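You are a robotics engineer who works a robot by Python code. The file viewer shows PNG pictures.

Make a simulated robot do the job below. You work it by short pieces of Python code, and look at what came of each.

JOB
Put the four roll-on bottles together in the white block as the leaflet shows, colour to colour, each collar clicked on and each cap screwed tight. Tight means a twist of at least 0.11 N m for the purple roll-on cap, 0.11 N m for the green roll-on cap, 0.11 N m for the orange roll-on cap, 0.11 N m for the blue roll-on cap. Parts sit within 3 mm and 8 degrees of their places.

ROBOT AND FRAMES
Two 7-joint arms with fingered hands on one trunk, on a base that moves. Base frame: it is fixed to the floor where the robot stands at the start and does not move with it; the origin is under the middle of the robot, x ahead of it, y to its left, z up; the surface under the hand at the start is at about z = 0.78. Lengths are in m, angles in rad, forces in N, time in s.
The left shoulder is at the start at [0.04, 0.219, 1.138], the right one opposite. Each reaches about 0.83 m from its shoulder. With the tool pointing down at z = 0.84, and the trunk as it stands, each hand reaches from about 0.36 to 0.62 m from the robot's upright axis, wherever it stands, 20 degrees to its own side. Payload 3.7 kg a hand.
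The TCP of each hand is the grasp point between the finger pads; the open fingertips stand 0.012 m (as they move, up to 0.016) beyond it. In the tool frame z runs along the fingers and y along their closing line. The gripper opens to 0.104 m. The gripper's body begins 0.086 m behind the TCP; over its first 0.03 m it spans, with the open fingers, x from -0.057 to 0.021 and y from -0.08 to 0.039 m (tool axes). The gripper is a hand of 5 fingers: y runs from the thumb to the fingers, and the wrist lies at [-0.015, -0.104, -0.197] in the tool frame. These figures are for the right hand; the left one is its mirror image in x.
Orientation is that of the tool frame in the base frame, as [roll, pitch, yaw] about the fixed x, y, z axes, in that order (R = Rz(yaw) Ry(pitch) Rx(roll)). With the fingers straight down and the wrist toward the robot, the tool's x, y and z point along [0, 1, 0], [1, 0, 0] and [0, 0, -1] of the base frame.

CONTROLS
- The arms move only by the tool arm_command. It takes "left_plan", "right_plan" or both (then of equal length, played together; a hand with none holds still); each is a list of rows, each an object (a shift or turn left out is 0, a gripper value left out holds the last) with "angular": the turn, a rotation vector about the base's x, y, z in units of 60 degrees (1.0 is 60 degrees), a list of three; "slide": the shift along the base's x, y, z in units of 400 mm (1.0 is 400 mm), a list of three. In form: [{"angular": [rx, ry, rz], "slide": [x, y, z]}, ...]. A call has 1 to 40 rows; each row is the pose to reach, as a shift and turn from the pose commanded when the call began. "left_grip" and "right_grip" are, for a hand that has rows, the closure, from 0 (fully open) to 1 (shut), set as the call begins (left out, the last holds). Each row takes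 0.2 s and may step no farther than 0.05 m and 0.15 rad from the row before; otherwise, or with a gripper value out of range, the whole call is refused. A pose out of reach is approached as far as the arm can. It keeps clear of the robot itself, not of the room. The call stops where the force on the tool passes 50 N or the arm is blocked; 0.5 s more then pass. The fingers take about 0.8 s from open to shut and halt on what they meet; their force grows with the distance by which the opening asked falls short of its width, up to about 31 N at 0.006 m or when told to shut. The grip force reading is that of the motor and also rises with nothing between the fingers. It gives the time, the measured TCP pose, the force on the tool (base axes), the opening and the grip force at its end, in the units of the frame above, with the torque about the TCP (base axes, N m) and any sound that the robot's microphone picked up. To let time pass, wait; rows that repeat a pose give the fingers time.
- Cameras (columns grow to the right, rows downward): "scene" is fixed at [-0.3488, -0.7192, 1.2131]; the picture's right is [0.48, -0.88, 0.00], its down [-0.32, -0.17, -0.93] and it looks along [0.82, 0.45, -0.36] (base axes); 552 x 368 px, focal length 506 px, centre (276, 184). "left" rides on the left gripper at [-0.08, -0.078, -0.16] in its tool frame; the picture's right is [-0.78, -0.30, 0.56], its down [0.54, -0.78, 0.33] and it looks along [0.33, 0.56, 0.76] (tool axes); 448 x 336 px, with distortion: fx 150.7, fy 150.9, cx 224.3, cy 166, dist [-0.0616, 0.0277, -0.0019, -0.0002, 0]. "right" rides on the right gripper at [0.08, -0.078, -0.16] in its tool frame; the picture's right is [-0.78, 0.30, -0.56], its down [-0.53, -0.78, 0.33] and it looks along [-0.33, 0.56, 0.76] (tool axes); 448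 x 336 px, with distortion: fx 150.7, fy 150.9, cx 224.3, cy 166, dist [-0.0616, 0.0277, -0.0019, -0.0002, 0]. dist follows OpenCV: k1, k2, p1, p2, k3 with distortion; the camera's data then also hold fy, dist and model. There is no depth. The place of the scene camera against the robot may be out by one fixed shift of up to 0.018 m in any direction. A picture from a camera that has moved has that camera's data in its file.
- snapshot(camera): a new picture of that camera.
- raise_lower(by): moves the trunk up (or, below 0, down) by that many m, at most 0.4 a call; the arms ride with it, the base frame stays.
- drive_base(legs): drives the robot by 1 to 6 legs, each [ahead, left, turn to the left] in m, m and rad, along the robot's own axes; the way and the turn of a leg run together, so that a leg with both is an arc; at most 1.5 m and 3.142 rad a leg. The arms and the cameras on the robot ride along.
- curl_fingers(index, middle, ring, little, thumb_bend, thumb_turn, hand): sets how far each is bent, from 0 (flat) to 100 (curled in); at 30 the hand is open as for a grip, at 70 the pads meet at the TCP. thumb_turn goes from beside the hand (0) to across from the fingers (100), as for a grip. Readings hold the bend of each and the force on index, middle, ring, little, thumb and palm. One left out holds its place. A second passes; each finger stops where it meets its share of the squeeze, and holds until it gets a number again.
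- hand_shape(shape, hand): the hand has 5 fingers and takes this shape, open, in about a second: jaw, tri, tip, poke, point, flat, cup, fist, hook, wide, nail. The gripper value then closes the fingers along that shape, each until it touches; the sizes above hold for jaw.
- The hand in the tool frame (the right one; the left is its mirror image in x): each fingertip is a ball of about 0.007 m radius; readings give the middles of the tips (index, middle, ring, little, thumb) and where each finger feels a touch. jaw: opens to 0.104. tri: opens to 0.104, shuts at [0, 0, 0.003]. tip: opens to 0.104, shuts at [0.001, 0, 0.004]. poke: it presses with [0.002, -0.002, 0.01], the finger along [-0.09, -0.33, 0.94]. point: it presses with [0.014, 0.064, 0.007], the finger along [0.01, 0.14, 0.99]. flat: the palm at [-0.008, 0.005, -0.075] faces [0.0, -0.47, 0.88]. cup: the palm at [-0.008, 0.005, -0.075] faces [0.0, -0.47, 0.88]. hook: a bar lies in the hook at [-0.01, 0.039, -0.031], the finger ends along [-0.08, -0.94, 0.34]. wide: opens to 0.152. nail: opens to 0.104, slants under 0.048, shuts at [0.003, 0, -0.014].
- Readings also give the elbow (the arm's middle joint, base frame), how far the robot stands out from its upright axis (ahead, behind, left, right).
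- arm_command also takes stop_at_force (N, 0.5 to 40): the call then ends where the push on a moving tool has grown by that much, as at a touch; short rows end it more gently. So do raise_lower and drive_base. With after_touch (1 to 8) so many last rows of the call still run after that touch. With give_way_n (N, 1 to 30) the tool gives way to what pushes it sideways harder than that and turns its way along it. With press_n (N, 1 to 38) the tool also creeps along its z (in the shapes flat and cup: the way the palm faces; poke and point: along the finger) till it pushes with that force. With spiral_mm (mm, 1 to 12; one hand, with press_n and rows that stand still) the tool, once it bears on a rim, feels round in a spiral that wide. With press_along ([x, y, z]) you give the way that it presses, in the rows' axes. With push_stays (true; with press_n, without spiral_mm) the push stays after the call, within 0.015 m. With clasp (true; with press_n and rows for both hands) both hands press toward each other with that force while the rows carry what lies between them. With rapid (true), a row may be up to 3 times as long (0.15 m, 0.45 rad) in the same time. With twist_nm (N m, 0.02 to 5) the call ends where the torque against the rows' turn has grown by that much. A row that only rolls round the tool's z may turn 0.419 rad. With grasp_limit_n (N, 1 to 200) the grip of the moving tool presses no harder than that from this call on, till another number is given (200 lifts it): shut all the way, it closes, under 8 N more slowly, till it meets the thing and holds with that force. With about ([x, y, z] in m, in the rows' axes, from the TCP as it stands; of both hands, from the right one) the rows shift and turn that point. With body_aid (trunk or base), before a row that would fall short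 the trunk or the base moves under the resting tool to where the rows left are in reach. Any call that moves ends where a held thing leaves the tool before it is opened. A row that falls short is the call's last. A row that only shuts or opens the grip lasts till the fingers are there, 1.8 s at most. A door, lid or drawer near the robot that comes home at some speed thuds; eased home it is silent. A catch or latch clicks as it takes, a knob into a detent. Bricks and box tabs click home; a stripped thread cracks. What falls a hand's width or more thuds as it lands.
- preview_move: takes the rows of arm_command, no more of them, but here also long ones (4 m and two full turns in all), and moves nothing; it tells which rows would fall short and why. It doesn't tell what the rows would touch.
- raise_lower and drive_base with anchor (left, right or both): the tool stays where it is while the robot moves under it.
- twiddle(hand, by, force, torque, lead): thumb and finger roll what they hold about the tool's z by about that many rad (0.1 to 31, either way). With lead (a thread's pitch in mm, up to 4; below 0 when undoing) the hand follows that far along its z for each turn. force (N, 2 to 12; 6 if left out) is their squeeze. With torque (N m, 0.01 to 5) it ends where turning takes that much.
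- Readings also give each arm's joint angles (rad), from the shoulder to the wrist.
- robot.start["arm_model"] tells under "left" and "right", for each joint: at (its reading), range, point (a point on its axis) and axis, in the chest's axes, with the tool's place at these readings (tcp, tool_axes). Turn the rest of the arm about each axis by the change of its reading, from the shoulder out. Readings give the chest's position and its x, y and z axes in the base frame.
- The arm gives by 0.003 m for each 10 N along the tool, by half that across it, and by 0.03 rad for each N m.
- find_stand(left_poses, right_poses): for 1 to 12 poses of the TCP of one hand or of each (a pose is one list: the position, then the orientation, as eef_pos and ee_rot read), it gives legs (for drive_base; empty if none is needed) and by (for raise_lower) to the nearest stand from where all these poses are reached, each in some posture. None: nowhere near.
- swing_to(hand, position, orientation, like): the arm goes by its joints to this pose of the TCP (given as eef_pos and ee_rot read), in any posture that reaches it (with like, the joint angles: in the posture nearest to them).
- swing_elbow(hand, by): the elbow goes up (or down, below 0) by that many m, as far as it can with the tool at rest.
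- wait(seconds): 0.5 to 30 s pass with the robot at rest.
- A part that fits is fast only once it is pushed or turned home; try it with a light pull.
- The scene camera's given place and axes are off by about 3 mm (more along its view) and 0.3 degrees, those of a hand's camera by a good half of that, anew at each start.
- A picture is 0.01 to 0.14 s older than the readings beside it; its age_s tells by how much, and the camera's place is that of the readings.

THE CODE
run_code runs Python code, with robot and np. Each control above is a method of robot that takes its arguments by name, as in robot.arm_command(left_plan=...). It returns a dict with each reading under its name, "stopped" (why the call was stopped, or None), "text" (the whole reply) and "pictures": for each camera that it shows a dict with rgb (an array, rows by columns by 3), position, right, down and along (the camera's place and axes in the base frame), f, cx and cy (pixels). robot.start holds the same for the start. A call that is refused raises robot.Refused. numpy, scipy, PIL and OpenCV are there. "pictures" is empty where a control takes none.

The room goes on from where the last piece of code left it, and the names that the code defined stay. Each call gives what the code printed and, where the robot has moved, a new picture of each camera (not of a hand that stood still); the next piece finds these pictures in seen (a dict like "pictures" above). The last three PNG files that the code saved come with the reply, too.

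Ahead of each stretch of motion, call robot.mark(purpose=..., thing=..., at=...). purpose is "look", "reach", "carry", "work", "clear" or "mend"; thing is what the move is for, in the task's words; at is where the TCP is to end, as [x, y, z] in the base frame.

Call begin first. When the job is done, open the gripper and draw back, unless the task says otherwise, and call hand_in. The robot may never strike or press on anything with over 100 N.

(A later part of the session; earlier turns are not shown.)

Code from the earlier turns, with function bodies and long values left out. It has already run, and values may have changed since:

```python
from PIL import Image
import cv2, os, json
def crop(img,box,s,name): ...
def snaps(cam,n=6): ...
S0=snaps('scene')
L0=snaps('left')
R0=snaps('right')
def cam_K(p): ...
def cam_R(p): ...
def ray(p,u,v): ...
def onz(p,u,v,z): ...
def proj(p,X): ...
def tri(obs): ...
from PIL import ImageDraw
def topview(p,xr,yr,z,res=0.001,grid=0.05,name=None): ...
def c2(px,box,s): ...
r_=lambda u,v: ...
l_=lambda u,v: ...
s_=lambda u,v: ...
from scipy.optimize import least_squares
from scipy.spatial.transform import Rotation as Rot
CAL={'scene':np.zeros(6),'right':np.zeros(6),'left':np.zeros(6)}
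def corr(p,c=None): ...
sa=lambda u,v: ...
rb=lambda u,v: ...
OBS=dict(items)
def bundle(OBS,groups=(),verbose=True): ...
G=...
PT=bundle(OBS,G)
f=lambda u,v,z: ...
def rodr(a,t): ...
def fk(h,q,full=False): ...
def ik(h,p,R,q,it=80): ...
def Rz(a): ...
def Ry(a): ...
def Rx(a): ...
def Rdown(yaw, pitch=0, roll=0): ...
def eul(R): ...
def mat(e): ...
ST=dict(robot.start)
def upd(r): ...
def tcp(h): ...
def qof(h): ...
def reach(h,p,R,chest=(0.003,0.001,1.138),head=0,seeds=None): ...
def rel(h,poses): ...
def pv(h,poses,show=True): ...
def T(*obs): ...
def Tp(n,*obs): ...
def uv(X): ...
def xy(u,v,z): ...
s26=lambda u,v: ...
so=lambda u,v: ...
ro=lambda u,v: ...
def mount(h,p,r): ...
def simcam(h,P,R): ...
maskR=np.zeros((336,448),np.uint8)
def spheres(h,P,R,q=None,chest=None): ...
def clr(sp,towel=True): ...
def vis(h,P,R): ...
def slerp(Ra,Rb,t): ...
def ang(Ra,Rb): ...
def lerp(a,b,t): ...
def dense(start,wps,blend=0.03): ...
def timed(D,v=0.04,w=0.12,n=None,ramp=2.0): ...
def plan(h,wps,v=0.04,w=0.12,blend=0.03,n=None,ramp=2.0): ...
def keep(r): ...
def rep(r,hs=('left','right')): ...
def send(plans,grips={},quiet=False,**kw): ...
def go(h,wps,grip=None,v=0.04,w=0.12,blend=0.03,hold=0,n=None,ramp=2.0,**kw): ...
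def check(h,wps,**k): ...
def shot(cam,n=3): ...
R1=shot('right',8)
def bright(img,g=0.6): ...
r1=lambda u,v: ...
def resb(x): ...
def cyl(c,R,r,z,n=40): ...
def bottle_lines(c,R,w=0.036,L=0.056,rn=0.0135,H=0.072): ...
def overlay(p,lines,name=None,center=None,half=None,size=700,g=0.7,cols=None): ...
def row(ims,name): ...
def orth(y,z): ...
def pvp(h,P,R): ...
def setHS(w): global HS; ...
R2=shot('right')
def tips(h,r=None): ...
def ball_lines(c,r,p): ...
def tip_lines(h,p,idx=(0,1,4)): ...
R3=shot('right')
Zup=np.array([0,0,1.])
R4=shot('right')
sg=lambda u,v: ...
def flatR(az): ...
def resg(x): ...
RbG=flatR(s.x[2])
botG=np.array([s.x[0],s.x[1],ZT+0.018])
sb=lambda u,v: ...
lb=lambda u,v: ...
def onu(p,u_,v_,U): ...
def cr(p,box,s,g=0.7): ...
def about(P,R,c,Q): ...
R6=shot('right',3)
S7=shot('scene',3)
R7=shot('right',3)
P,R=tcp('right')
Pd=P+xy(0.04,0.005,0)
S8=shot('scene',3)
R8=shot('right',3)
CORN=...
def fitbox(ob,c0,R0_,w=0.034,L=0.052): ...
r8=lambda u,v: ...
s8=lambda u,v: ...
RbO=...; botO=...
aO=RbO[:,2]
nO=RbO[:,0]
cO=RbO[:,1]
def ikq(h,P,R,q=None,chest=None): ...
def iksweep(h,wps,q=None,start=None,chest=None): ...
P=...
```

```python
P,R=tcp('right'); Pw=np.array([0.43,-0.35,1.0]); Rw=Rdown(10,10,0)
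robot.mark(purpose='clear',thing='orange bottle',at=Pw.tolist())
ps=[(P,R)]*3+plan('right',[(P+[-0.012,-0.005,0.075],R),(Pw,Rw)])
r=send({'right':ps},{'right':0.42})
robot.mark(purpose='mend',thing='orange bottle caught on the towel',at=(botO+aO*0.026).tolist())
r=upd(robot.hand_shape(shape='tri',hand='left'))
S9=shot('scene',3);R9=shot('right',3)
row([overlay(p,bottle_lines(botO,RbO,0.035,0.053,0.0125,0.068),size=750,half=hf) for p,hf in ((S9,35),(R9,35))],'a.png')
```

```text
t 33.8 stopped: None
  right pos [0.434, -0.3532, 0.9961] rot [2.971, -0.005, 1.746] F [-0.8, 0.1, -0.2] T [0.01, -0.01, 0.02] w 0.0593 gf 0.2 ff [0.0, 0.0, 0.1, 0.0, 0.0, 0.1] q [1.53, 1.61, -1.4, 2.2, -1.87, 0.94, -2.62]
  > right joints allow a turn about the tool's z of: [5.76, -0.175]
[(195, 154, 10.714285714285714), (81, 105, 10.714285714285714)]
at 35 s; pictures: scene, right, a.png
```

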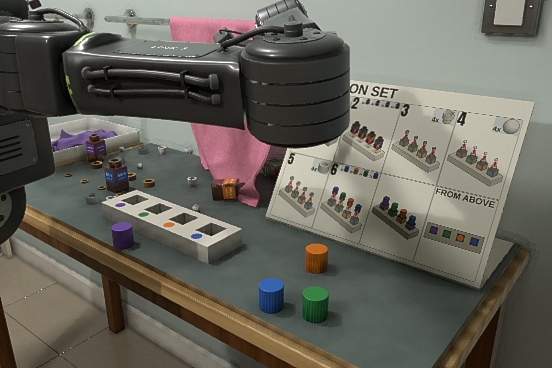

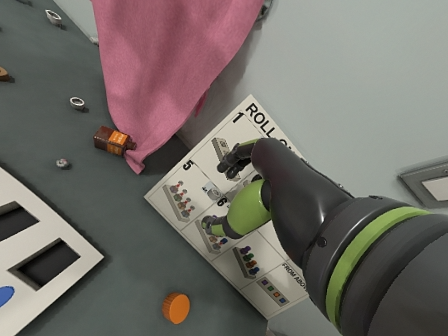

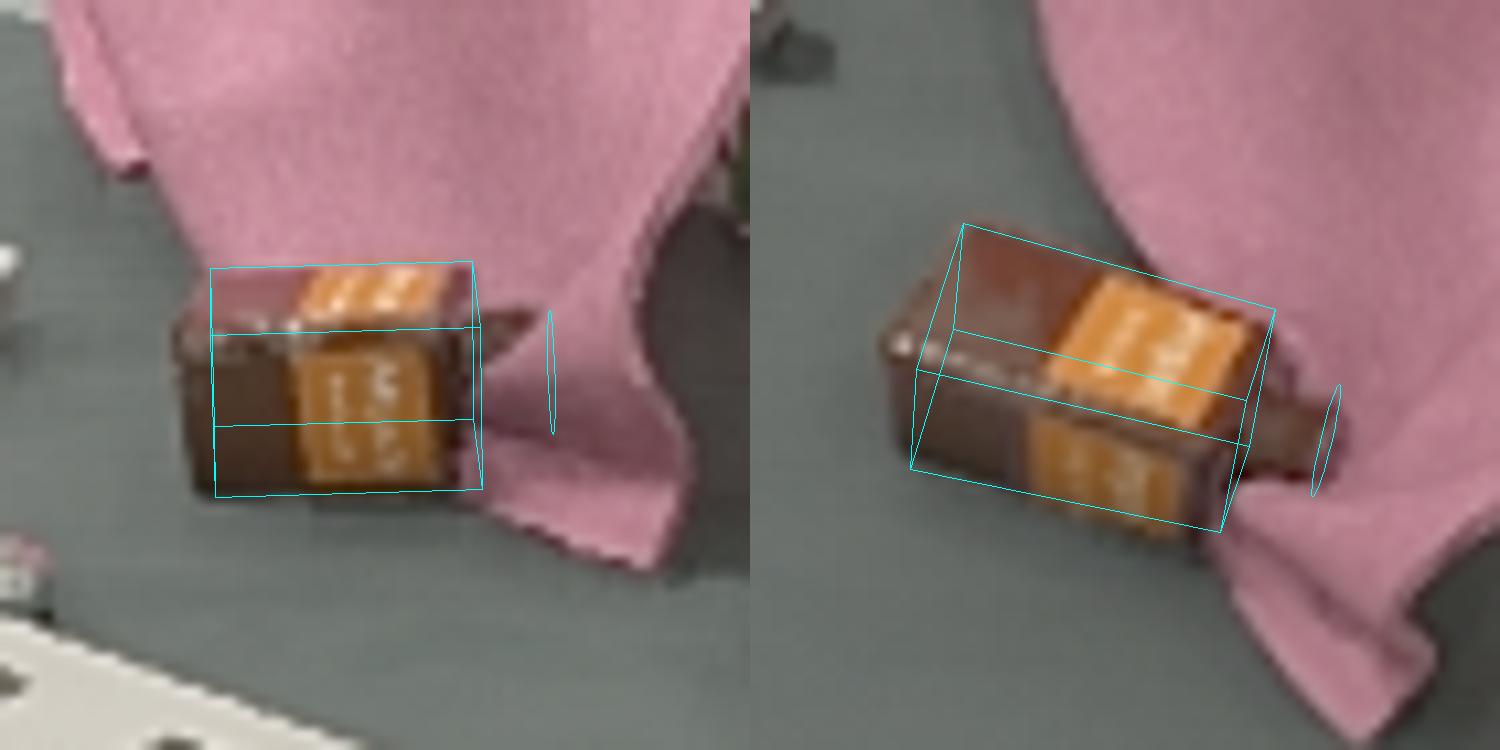

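```python
def pk(p,box,off=0): return lambda u,v:(p,box[0]+(u-off)/box[2]-0.5,box[1]+v/box[2]-0.5)
s9=pk(S9,(195,154,10.714)); r9=pk(R9,(81,105,10.714),750)
botO,RbO=fitbox([('bTR',s9(178,338)),('bDR',s9(195,492)),('sDR',s9(458,492)),('sTR',s9(452,335)),('sTL',s9(455,263)),('bTL',s9(205,272)),
('bTL',r9(965,222)),('bTR',r9(888,345)),('bDR',r9(905,470)),('sDR',r9(1195,548)),('sTR',r9(1225,440)),('sTL',r9(1275,320))],botO,RbO)
print(botO,RbO.round(3),np.degrees(np.arctan2(RbO[1,2],RbO[0,2])))
aO=RbO[:,2];nO=RbO[:,0];cO=RbO[:,1]
b=np.radians(35); RL=orth(-cO*[1,1,0],-Zup*np.cos(b)+aO*np.sin(b)); PL=botO+aO*0.021+Zup*0.005
print(PL)
W=[(PL-0.07*RL[:,2]+[-0.02,0.06,0.07],slerp(tcp('left')[1],RL,0.8)),(PL-0.045*RL[:,2],RL)]
check('left',W+[(PL,RL)])
r=go('left',W,grip=0.42,hold=1)
L10=shot('left',4);S10=shot('scene',2);R10=shot('right',2)
row([overlay(p,bottle_lines(botO,RbO,0.035,0.053,0.0125,0.068)+tip_lines('left',p),size=520) for p in (S10,R10,L10)],'a.png')
```

```text
res [ 0.9 -0.2  0.5  0.2  0.2 -0.4 -0.1 -0.6  0.8  0.5  0.3  0.3 -0.2 -0.1
  0.2  0.4 -1.  -1.4  0.  -1.1 -1.   0.5 -1.1  0.1 -0.   0.  -0.1]
[ 0.49083755 -0.12017133  0.81434066] [[-0.009 -0.88   0.474]
 [ 0.025 -0.474 -0.88 ]
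 [ 1.     0.004  0.027]] -61.688750635049836
[ 0.50079353 -0.1386529   0.81989767]
16 rows; every row is in reach
  worst clearance (np.float64(0.010231090095112258), 'table', 1) q end [ 0.95  0.04 -1.43  1.57  0.12 -1.42  2.19]
t 39.2 stopped: None
  left pos [0.4893, -0.1157, 0.8587] rot [3.14, 0.613, 2.057] F [0.0, -0.2, 0.7] T [-0.04, -0.02, 0.0] w 0.0606 gf 0.0 ff [0.1, 0.1, 0.0, 0.1, 0.0, 0.1] q [0.98, 0.12, -1.37, 1.75, 0.17, -1.54, 2.14]
  > left joints allow a turn about the tool's z of: [6.283, -1.396]
[(195, 150, 8.666666666666666), (68, 90, 6.5), (191, 146, 5.098039215686274)]
at 39 s; pictures: scene, left, a.png
```

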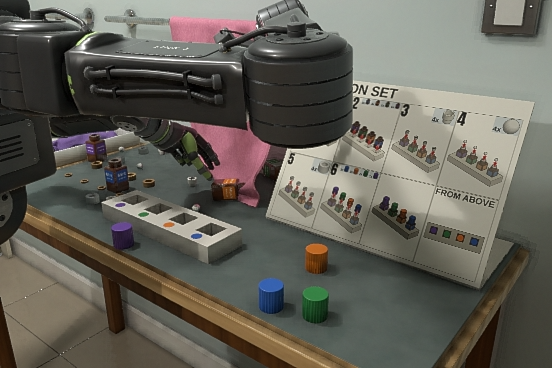

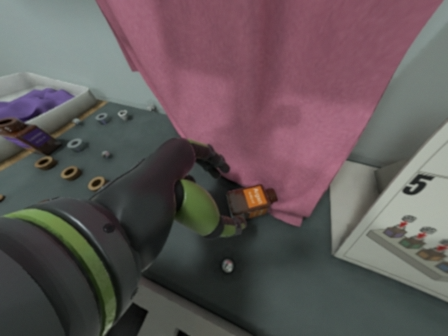

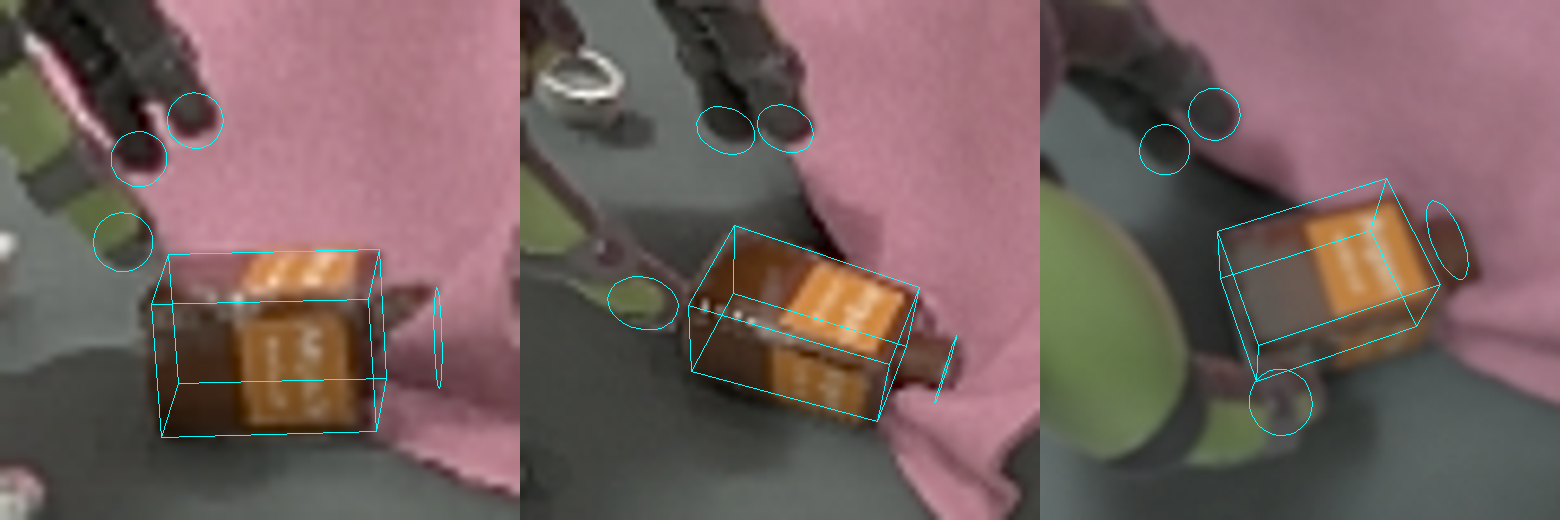

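```python
def rect(p,X,half=0.022,res=0.00025,order=cv2.INTER_CUBIC):
    n=int(half/res); g=np.arange(n,-n-1,-1)*res
    A,B=np.meshgrid(g,g,indexing='ij')
    px=proj(corr(p),np.stack([X[0]+A.ravel(),X[1]+B.ravel(),np.full(A.size,X[2])],1)).reshape(A.shape+(2,)).astype(np.float32)
    return cv2.remap(p['rgb'],px[...,0],px[...,1],order),A,B
def inview(p,X,m=8):
    u,v=proj(corr(p),X)[0]; H,W=p['rgb'].shape[:2]
    if not(m<u<W-m and m<v<H-m): return False
    if p['cam']=='scene': return True
    mk=cv2.dilate(maskR,np.ones((17,17),np.uint8)); mk=mk if p['cam']=='right' else mk[:,::-1]
    return mk[int(v),int(u)]==0
VIEWS={'R0':R0,'L0':L0,'R1':R1,'R2':R2,'R3':R3,'R4':R4,'R6':R6,'R7':R7,'R8':R8,'R9':R9,'L10':L10,'S0':S0}
names=['hou3','ring4','ring3','hou1','col2','dot1','dot3','capO']
tiles=Image.new('RGB',(125*len(VIEWS),125*len(names)))
for i,n in enumerate(names):
    for j,(k,p) in enumerate(VIEWS.items()):
        if inview(p,PT[n]):
            im,_,_=rect(p,PT[n],0.025,0.0004); im=Image.fromarray(bright(im,0.8)); d=ImageDraw.Draw(im); d.line([(57,62),(67,62)],fill='red'); d.line([(62,57),(62,67)],fill='red'); d.text((1,1),k+' '+n,fill='yellow'); tiles.paste(im,(125*j,125*i))
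tiles.save('a.png')
```

```text
at 39 s; pictures: a.png
```

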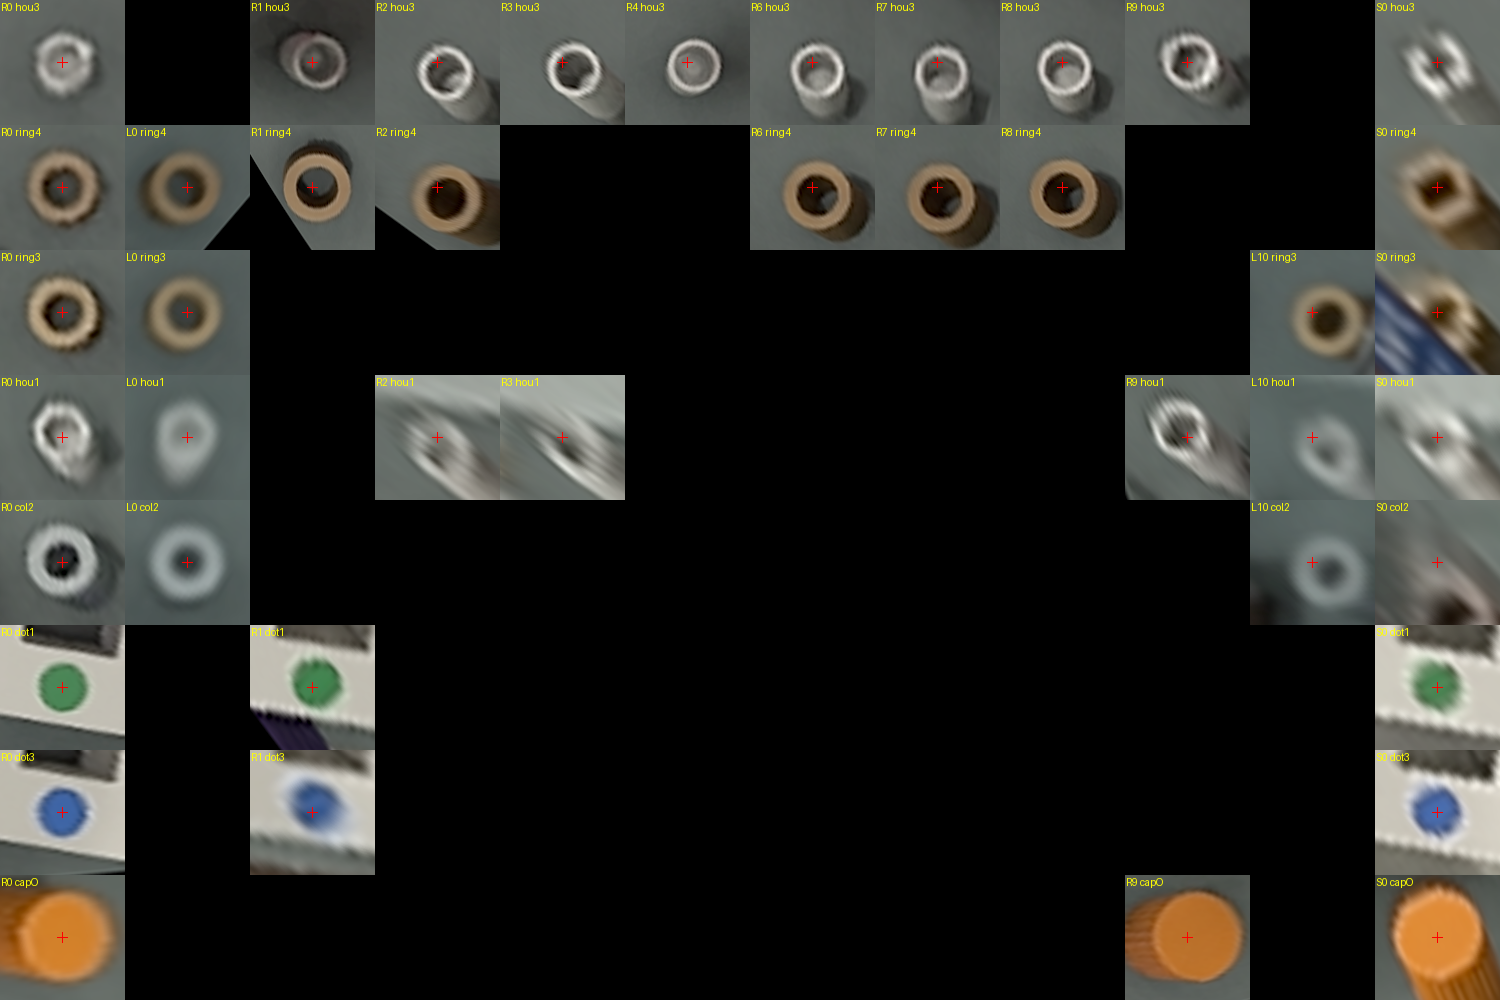

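```python
from scipy import ndimage as ndi
def feat(im,kind):
    im=im.astype(np.float32)
    if kind=='wood': return im[...,0]-0.5*im[...,2]
    if kind=='dot': return -im.min(2)
    if kind=='cap': return im.max(2)
    return im.mean(2)
SHAPE={'hou':(0.0085,0.0108),'wood':(0.0085,0.0138),'swood':(0.0055,0.009),'col':(0.007,0.014),'dot':(0,0.010),'cap':(0,0.0178)}
def ringfit(p,X,kind,search=0.009,res=0.00025):
    ri,ro=SHAPE[kind]; m=0.003; half=ro+m+search
    im,A,B=rect(p,X,half,res); f=feat(im,'wood' if kind=='swood' else kind)
    n=int((ro+m)/res); g=np.arange(-n,n+1)*res; r=np.hypot(*np.meshgrid(g,g))
    t=((r>=ri)&(r<=ro)).astype(np.float32); t=ndi.gaussian_filter(t,2.5); mk=((r<=ro+m)&(r>=ri-m)).astype(np.float32)
    t=(t-(t*mk).sum()/mk.sum())*mk
    c=cv2.matchTemplate(f,t.astype(np.float32),cv2.TM_CCORR)
    i,j=np.unravel_index(c.argmax(),c.shape); w=f[i:i+2*n+1,j:j+2*n+1]; w=(w-(w*mk).sum()/mk.sum())*mk
    sc=(w*t).sum()/np.sqrt((w*w).sum()*(t*t).sum()+1e-9)
    return np.array([A[i+n,j+n],B[i+n,j+n],0])+X,float(sc)
KIND={'hou1':'hou','hou3':'hou','hou4':'hou','ring1':'wood','ring2':'wood','ring3':'wood','ring4':'wood','sring2':'swood','sring3':'swood','col1':'col','col2':'col','col3':'col','dot0':'dot','dot1':'dot','dot2':'dot','dot3':'dot','capO':'cap'}
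def addview(k,p,names=None,minsc=0.72,verbose=True):
    for n in names or KIND:
        if not inview(p,PT[n]): continue
        o=corr(p)['position']; d=PT[n]-o
        if -d[2]/np.linalg.norm(d)<0.42: continue
        X,sc=ringfit(p,PT[n],KIND[n])
        if verbose: print(k,n,((X-PT[n])[:2]*1000).round(1),round(sc,2),'' if sc>minsc else 'x',end=' | ')
        if sc>minsc:
            OBS[n]=[o for o in OBS[n] if o[0] is not p]+[(p,)+tuple(proj(corr(p),X)[0])]
    if verbose: print()
for k,p in VIEWS.items():
    if k!='S0': addview(k,p)
def bundle2(OBS,groups=(),sp=0.0006,sr=0.002,verbose=True):
    names=list(OBS); X0=np.array([PT[n] if n in PT else tri([(corr(p),u,v) for p,u,v in OBS[n]])[0] for n in names])
    cams=['scene','right','left']; views={}
    for i,n in enumerate(names):
        for p,u,v in OBS[n]: views.setdefault(id(p),[p,[],[]]); views[id(p)][1].append(i); views[id(p)][2].append((u,v))
    V=list(views.values()); o1=18+3*len(names)
    def res(x):
        c={k:x[6*i:6*i+6] for i,k in enumerate(cams)}; X=x[18:o1].reshape(-1,3); E=x[o1:].reshape(-1,6); out=[]
        for (p,idx,px),e in zip(V,E):
            hand=p['cam']!='scene'
            out.append(((proj(corr(p,c[p['cam']]+e*hand),X[idx])-px)/0.3).ravel()); out.append(e/([sp]*3+[sr]*3))
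        out+=[c['scene'][:3]/0.011,c['scene'][3:]/0.004]
        for k in cams[1:]: out+=[c[k][:3]/0.0015,c[k][3:]/0.003]
        for g in groups:
            z=X[[names.index(n) for n in g],2]; out.append((z-z.mean())/0.0003)
        return np.concatenate(out)
    s=least_squares(res,np.concatenate([CAL[k] for k in cams]+[X0.ravel(),np.zeros(6*len(V))]),loss='soft_l1',x_scale=0.001,max_nfev=40)
    for i,k in enumerate(cams): CAL[k]=s.x[6*i:6*i+6]
    for n,X in zip(names,s.x[18:o1].reshape(-1,3)): PT[n]=X
    print('cost',s.cost,{k:v.round(4).tolist() for k,v in CAL.items()})
    if verbose:
        nm={id(p):k for k,p in VIEWS.items()}
        for (p,idx,px),e in zip(V,s.x[o1:].reshape(-1,6)):
            rr=proj(corr(p,CAL[p['cam']]+e*(p['cam']!='scene')),s.x[18:o1].reshape(-1,3)[idx])-px
            print(nm.get(id(p)),len(idx),(e*1000).round(1),'rms',np.sqrt((rr**2).mean()).round(2))
bundle2(OBS,G)
for n in list(KIND)+['ballA','ballB','ballD','hou2']: print(n,PT[n].round(4))
```

```text
R0 hou1 [1.8 0.3] 0.74  | R0 hou3 [ 0.  -0.5] 0.71 x | R0 hou4 [ 0.2 -0.3] 0.8  | R0 ring1 [0.5 0. ] 0.95  | R0 ring2 [ 0.5 -0.3] 0.96  | R0 ring3 [0. 0.] 0.96  | R0 ring4 [0. 0.] 0.96  | R0 sring2 [0.2 0.3] 0.73  | R0 sring3 [0.2 0. ] 0.79  | R0 col1 [1.2 0.3] 0.91  | R0 col2 [0.8 0.3] 0.92  | R0 col3 [ 0.  -1.3] 0.97  | R0 dot0 [ 0.  -0.3] 0.99  | R0 dot1 [ 0.  -0.3] 0.99  | R0 dot2 [-0.2 -0.3] 0.98  | R0 dot3 [0. 0.] 0.99  | R0 capO [ 0.2 -1. ] 0.92  | 
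L0 hou1 [1.  0.5] 0.55 x | L0 ring1 [-0.2  0.5] 0.9  | L0 ring2 [-0.2  0.5] 0.89  | L0 ring3 [-0.2  0.8] 0.94  | L0 ring4 [-0.2  0.8] 0.96  | L0 sring2 [-0.7  0.5] 0.93  | L0 sring3 [0.2 0. ] 0.95  | L0 col1 [0.  0.3] 0.9  | L0 col2 [-0.2  0. ] 0.93  | 
R1 hou3 [ 0.2 -2.5] 0.82  | R1 ring4 [ 0.  -1.8] 0.97  | R1 dot1 [ 1.7 -1.8] 0.97  | R1 dot2 [ 2.2 -1.8] 0.94  | 
R2 hou3 [-4.5 -3.3] 0.87  | R2 ring4 [-4.5 -3.8] 0.94  | 
R3 hou3 [-3.2 -4.7] 0.85  | 
R4 hou3 [-1.5 -2.8] 0.84  | 
R6 hou3 [-3.5 -2. ] 0.83  | R6 ring4 [-3.2 -2. ] 0.96  | 
R7 hou3 [-4.8 -1.5] 0.8  | R7 ring4 [-4.2 -1.5] 0.95  | 
R8 hou3 [-2.5 -0.8] 0.85  | R8 ring4 [-2.5 -0.5] 0.97  | 
R9 hou1 [3.  2.8] 0.73  | R9 hou3 [ 0.2 -1. ] 0.82  | R9 capO [ 0.2 -4. ] 0.92  | 
L10 hou1 [-5.5 -7. ] 0.5 x | L10 ring1 [-3.5 -8.5] 0.86  | L10 ring2 [-3.2 -7.8] 0.88  | L10 ring3 [-3.2 -6.3] 0.91  | L10 col1 [-5.5 -6.8] 0.87  | L10 col2 [-4.2 -6.8] 0.88  | 
cost 28.894686632268474 {'scene': [0.0146, -0.0079, -0.0032, -0.0009, -0.0008, -0.0031], 'right': [0.0011, 0.0005, -0.0017, 0.0005, -0.0002, -0.003], 'left': [0.0006, 0.0006, -0.0001, 0.002, -0.0003, -0.0028]}
R0 41 [ 0.5  0.3 -0.3 -0.6  0.3  1.2] rms 0.12
L0 12 [ 0.2  0.2  0.1  0.9 -0.5 -0.5] rms 0.18
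S0 39 [ 0. -0. -0.  0. -0.  0.] rms 0.16
L10 5 [-0.1 -0.1 -0.1 -0.1  0.4 -0.4] rms 0.06
R9 3 [-0.3  0.3  0.   1.8  0.5  0.1] rms 0.09
R1 4 [-0.4 -0.   0.2  0.1  0.2 -0.9] rms 0.11
R2 2 [ 0.4 -0.1  0.1 -0.  -0.9 -0.7] rms 0.05
R6 2 [ 0.2 -0.1 -0.1 -0.3 -0.3 -0.2] rms 0.04
R7 2 [ 0.5  0.1  0.1  0.3 -1.3 -0.3] rms 0.08
R8 2 [ 0.   0.7  0.3  1.5 -0.3  0.3] rms 0.05
R3 1 [-0.2 -0.5 -0.4 -1.2  0.7 -0.1] rms 0.09
R4 1 [-0.4 -0.6 -0.2 -0.8  0.9 -0.3] rms 0.11
hou1 [0.6821 0.1875 0.8115]
hou3 [ 0.5251 -0.0356  0.8114]
hou4 [0.351  0.0417 0.8114]
ring1 [0.5164 0.2624 0.8032]
ring2 [0.5042 0.1937 0.8031]
ring3 [0.4924 0.1248 0.8031]
ring4 [0.4801 0.0561 0.8032]
sring2 [0.4256 0.2071 0.7948]
sring3 [0.4135 0.1385 0.795 ]
col1 [0.6658 0.2408 0.8063]
col2 [0.5706 0.237  0.8064]
col3 [0.3482 0.0958 0.8064]
dot0 [ 0.3085 -0.028   0.8253]
dot1 [ 0.2962 -0.0989  0.8254]
dot2 [ 0.284  -0.1699  0.8254]
dot3 [ 0.2716 -0.2407  0.8254]
capO [ 0.3235 -0.4418  0.8278]
ballA [0.6426 0.3005 0.8007]
ballB [0.5589 0.155  0.8007]
ballD [ 0.4143 -0.1299  0.8007]
hou2 [0.7471 0.1487 0.7896]
at 39 s; pictures: none, as the robot has not moved
```

```python
ZT=0.791
SOCK=[np.mean([PT['s%d_%s'%(i,c)] for c in('FL','BL','BR','FR')],0) for i in range(4)]; print(np.round(SOCK,4))
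l10=pk(L10,(191,146,5.098),1040)
botO,RbO=fitbox([('bTR',s9(178,338)),('bDR',s9(195,492)),('sDR',s9(458,492)),('sTR',s9(452,335)),('sTL',s9(455,263)),('bTL',s9(205,272)),
('bTL',r9(965,222)),('bTR',r9(888,345)),('bDR',r9(905,470)),('sDR',r9(1195,548)),('sTR',r9(1225,440)),('sTL',r9(1275,320)),
('bTL',l10(1222,240)),('sTL',l10(1400,192)),('sTR',l10(1443,298)),('sDR',l10(1430,345))],botO,RbO)
print(botO,RbO.round(3),np.degrees(np.arctan2(RbO[1,2],RbO[0,2])))
aO=RbO[:,2];nO=RbO[:,0];cO=RbO[:,1]
RL=orth(-cO*[1,1,0],-Zup*np.cos(b)+aO*np.sin(b)); PL=botO+aO*0.021+Zup*0.005
r=go('left',[(PL,RL)],v=0.02,stop_at_force=5)
if not r['stopped']:
    r=send({'left':[tcp('left')]},{'left':1.0},grasp_limit_n=25)
L11=shot('left',4);S11=shot('scene',2);R11=shot('right',2)
row([overlay(p,bottle_lines(botO,RbO,0.035,0.053,0.0125,0.068)+tip_lines('left',p),size=520) for p in (S11,R11,L11)],'a.png')
```

```text
[[ 0.3431 -0.0336  0.8252]
 [ 0.3309 -0.1047  0.8252]
 [ 0.3183 -0.1758  0.8252]
 [ 0.3063 -0.2467  0.8252]]
res [ 0.2 -0.6  0.4 -0.2 -0.3 -1.3 -1.3 -1.5  0.4 -0.   0.3  0.3  0.6  0.8
  0.1  0.9 -0.5 -0.5  0.2  0.  -1.5  1.2 -0.8  1.   0.9  0.2 -1.   0.2
  0.1 -0.2 -0.9 -1.4 -0.  -0.  -0. ]
[ 0.48923419 -0.12307015  0.81222238] [[-0.009 -0.902  0.432]
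 [ 0.073 -0.431 -0.899]
 [ 0.997  0.023  0.069]] -64.3418275244161
t 41.7 stopped: None
  left pos [0.4959, -0.14, 0.8174] rot [-3.139, 0.638, 2.025] F [-0.5, 0.3, 0.2] T [-0.02, 0.0, 0.0] w 0.0606 gf 0.0 ff [0.0, 0.0, 0.0, 0.0, 0.0, 0.0] q [0.93, 0.07, -1.42, 1.61, 0.1, -1.39, 2.17]
  > left joints allow a turn about the tool's z of: [6.283, -1.396]
t 43.6 stopped: None
  left pos [0.4959, -0.1401, 0.8177] rot [-3.138, 0.637, 2.024] F [0.06, 0.01, -0.11] T [-0.04, 0.06, -0.01] w 0.03 gf 25.0 ff [12.8, 11.3, 0.0, 0.1, 23.5, 0.1] q [0.93, 0.07, -1.42, 1.61, 0.1, -1.39, 2.17]
  > left_touch: [[-0.0077, 0.0182, 0.0038], [0.0083, 0.0186, 0.0039], -, -, [0.0006, -0.0203, 0.0028]]
  > left joints allow a turn about the tool's z of: [6.283, -1.396]
[(203, 163, 10.196078431372548), (83, 109, 8.387096774193548), (192, 149, 5.977011494252873)]
at 44 s; pictures: scene, left, a.png
```

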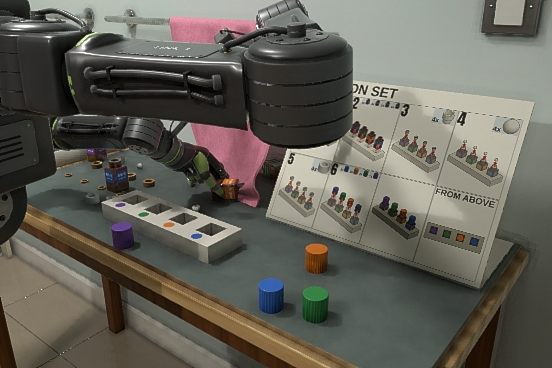

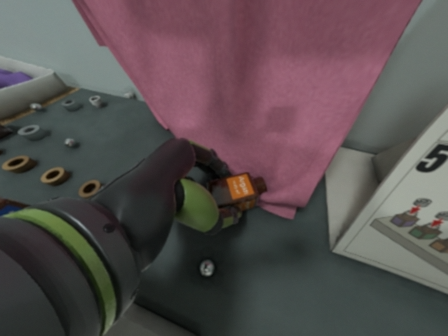

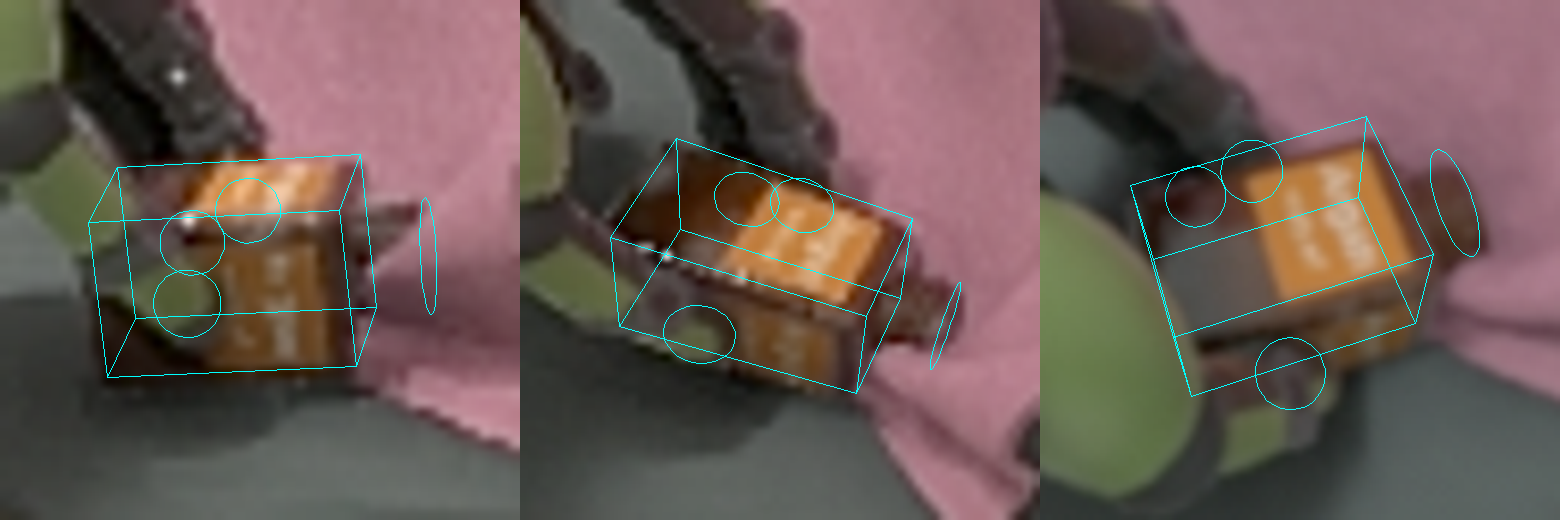

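```python
P,R=tcp('left'); inhL=(R.T@(botO-P),R.T@RbO); print(uv(P))
Ph=xy(0.465,0.10,1.045)
W=[(xy(0.495,-0.04,0.98),R),(Ph,R)]
check('left',W)
robot.mark(purpose='work',thing='towel over the green bottle',at=Ph.tolist())
r=go('left',W,v=0.028,blend=0.06,hold=3)
r=upd(robot.wait(seconds=1.0))
L12=shot('left',4);S12=shot('scene',4);R12=shot('right',4)
cr(S12,(90,90,330,240),6).save('a.png'); cr(R12,(0,0,270,220),5).save('b.png'); cr(L12,(100,0,448,336),3.5).save('c.png')
```

```text
[ 0.51252967 -0.05346176  0.8177    ]
10 rows; every row is in reach
  worst clearance (np.float64(0.019849193932623084), 'table', 1) q end [ 1.18  0.45 -0.94  2.19  0.64 -1.8   1.92]
t 47.1 stopped: None
  left pos [0.4762, 0.0167, 1.0461] rot [-3.14, 0.638, 2.023] F [0.28, 0.03, -0.72] T [0.01, 0.0, 0.01] w 0.0286 gf 25.3 ff [12.6, 11.6, 0.1, 0.0, 24.3, 0.1] q [1.3, 0.49, -1.06, 2.18, 0.71, -1.74, 2.02]
  > left_touch: [[-0.0085, 0.0174, 0.0044], [0.0105, 0.018, 0.0031], -, -, [0.0001, -0.0198, 0.0029]]
  > left joints allow a turn about the tool's z of: [1.396, -1.047]
at 48 s; pictures: scene, left, a.png, b.png, c.png
```

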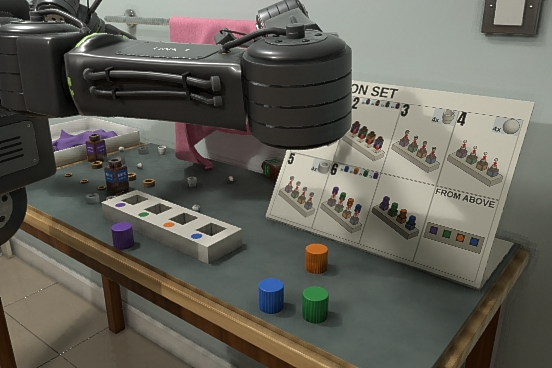

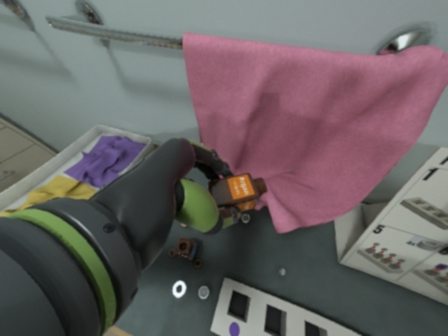

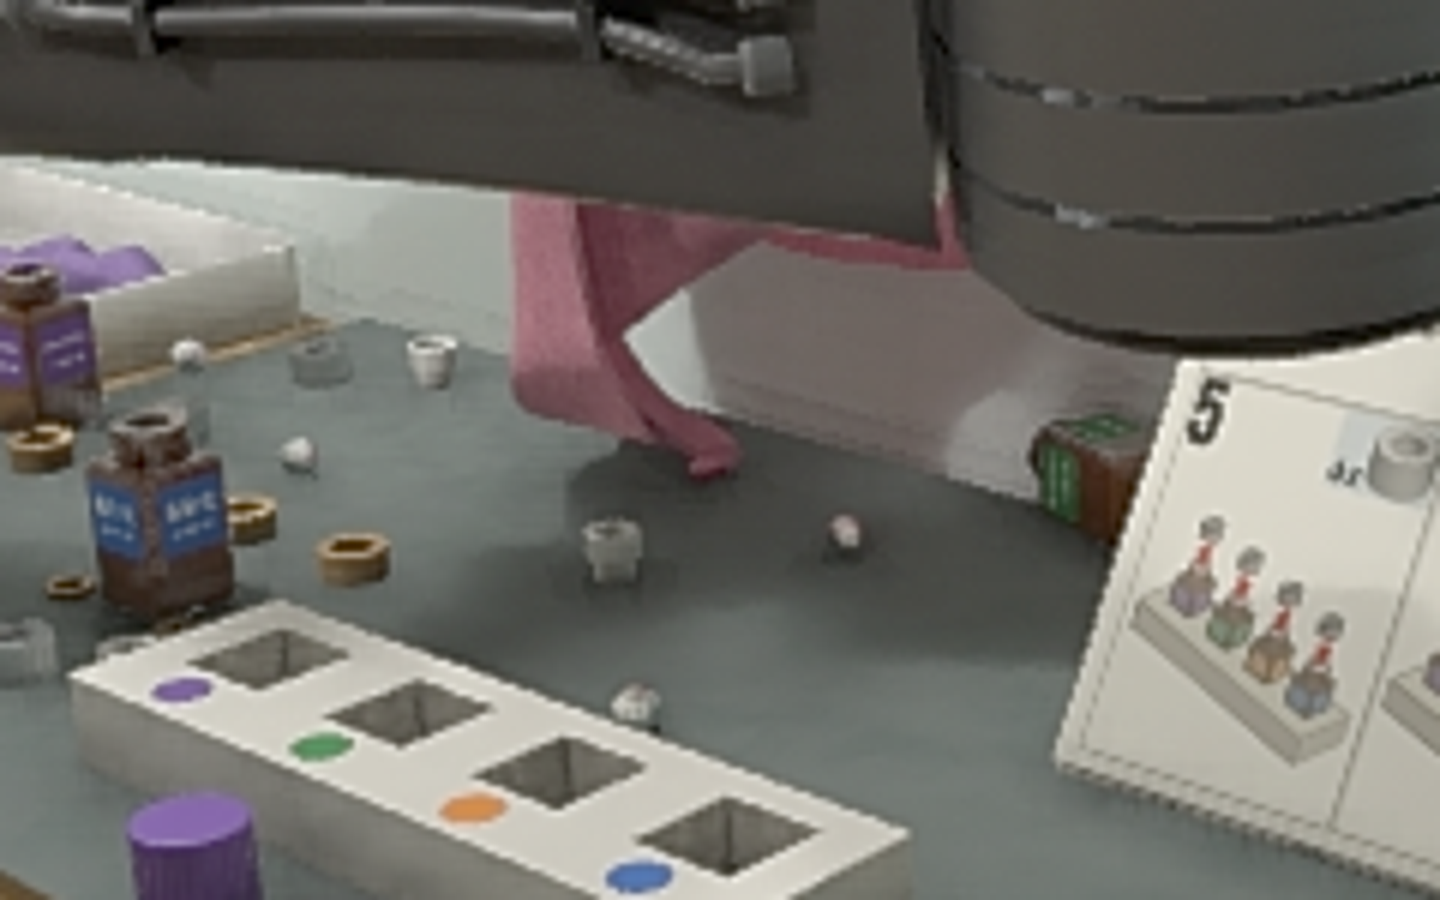

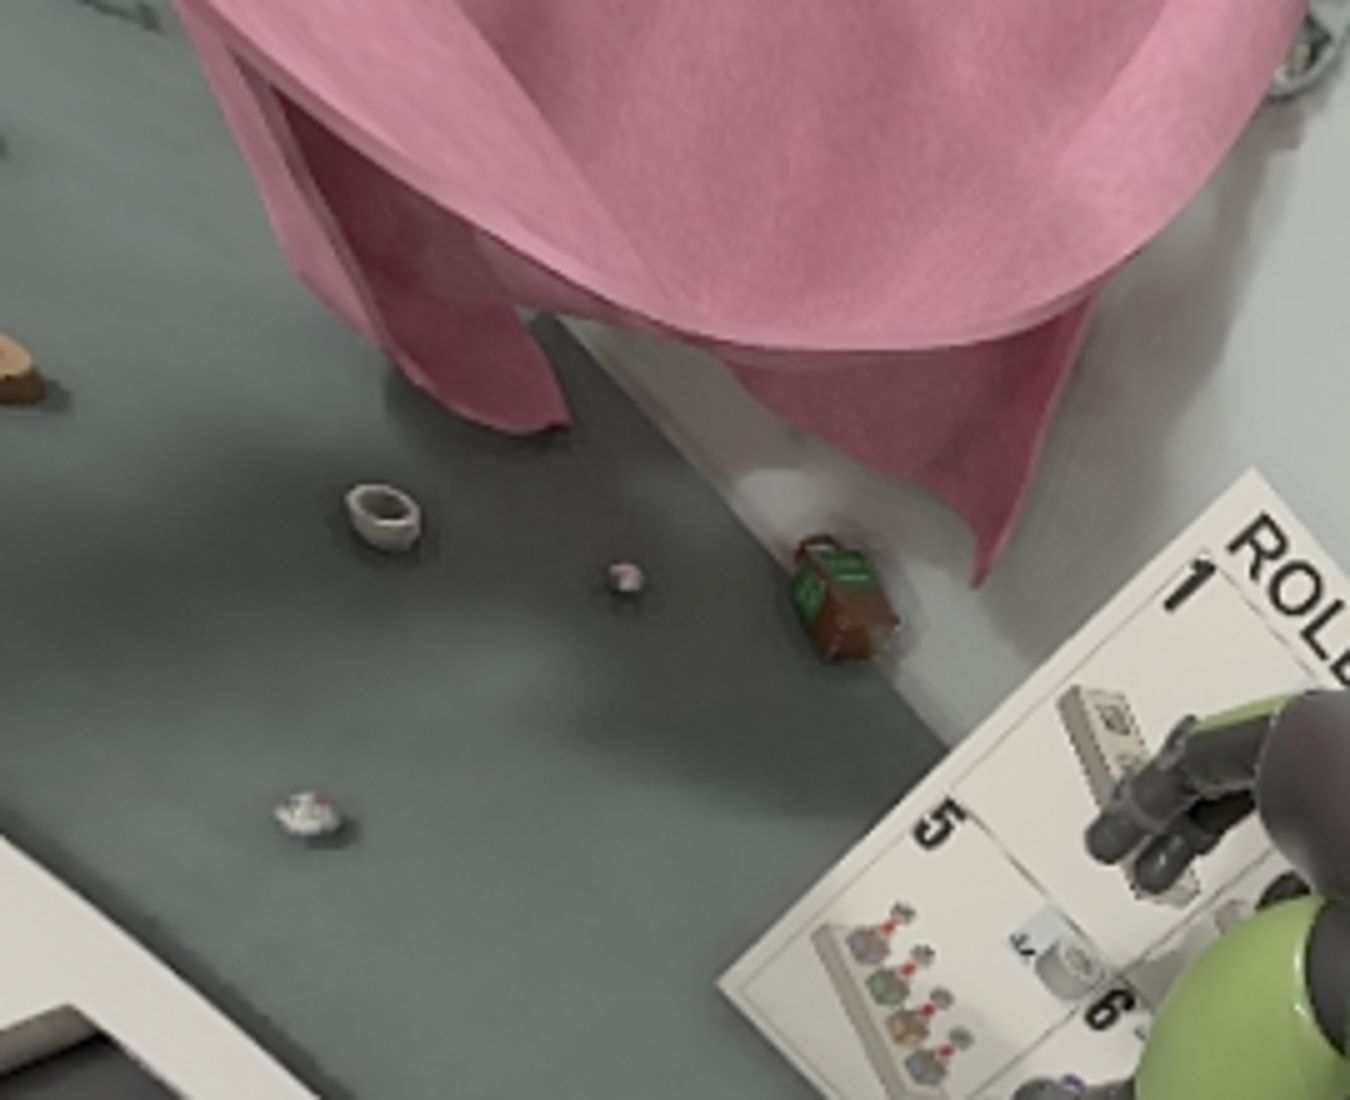

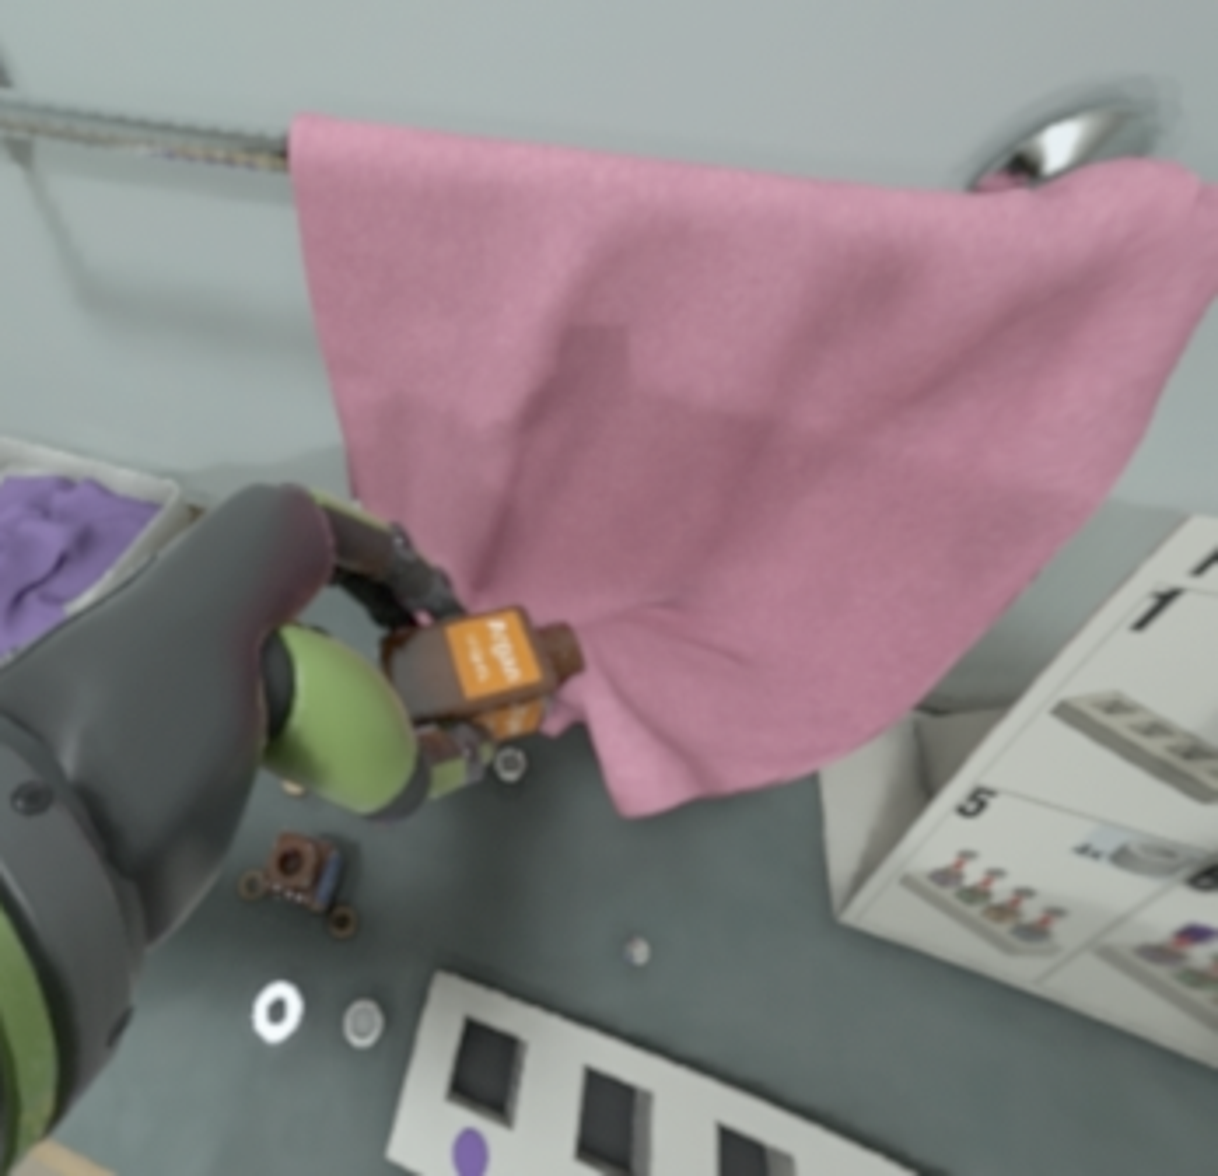

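```python
s12=lambda u,v:(S12,)+c2((u,v),(90,90),6); r12=lambda u,v:(R12,)+c2((u,v),(0,0),5); l12=lambda u,v:(L12,)+c2((u,v),(100,0),3.5)
PT['ballC']=Tp('ballC',s12(845,533),r12(626,578))
Tp('ballD',s12(636,707),r12(308,815),l12(637,950))
Tp('left corner',s12(735,470),r12(568,424))
print('back flap right corner',onu(*r12(978,587),0.66).round(3))
# right edge of the front flap: match the two hand views
eR=np.array([(200,20),(330,110),(500,235),(680,330),(830,350),(1000,325),(1130,265),(1230,140),(1300,20)],float)
eL=np.array([(628,815),(720,795),(830,765),(900,715),(1000,610),(1110,490),(1215,265)],float)
def densify(e,n=30): return np.vstack([np.linspace(a,b,n) for a,b in zip(e[:-1],e[1:])])
for u,v in eL:
    best=min(((tri([(corr(L12),)+l12(u,v)[1:],(corr(R12),)+r12(*q)[1:]])) for q in densify(eR,12)),key=lambda t:t[1][0])
    print(uv(best[0]).round(3),np.round(best[1],4))
row([overlay(p,bottle_lines(botG,RbG,0.036,0.054,0.0125,0.068),size=750,g=0.5,half=22) for p in (S12,R12)],'a.png')
```

```text
ballC [ 0.5875 -0.1002  0.8007] uv [0.596  0.0015 0.8007] [0.001 0.001]
ballD [ 0.4139 -0.1305  0.8003] uv [ 0.4301 -0.058   0.8003] [0.0004 0.0008 0.001 ]
left corner [ 6.537e-01 -4.000e-04  7.898e-01] uv [0.6442 0.1111 0.7898] [0.0006 0.0006]
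back flap right corner [ 0.66  -0.13   0.917]
[0.469 0.009 0.995] [0.0116 0.0116]
[ 0.471 -0.017  1.012] [0. 0.]
[ 0.498 -0.061  1.01 ] [0.0005 0.0005]
[ 0.526 -0.089  1.016] [0.0001 0.0001]
[ 0.572 -0.116  1.043] [0.0005 0.0005]
[ 0.61  -0.13   1.082] [0.0006 0.0006]
[ 0.654 -0.115  1.14 ] [0.0002 0.0002]
[(251, 146, 17.045454545454547), (146, 96, 17.045454545454547)]
at 48 s; pictures: a.png
```

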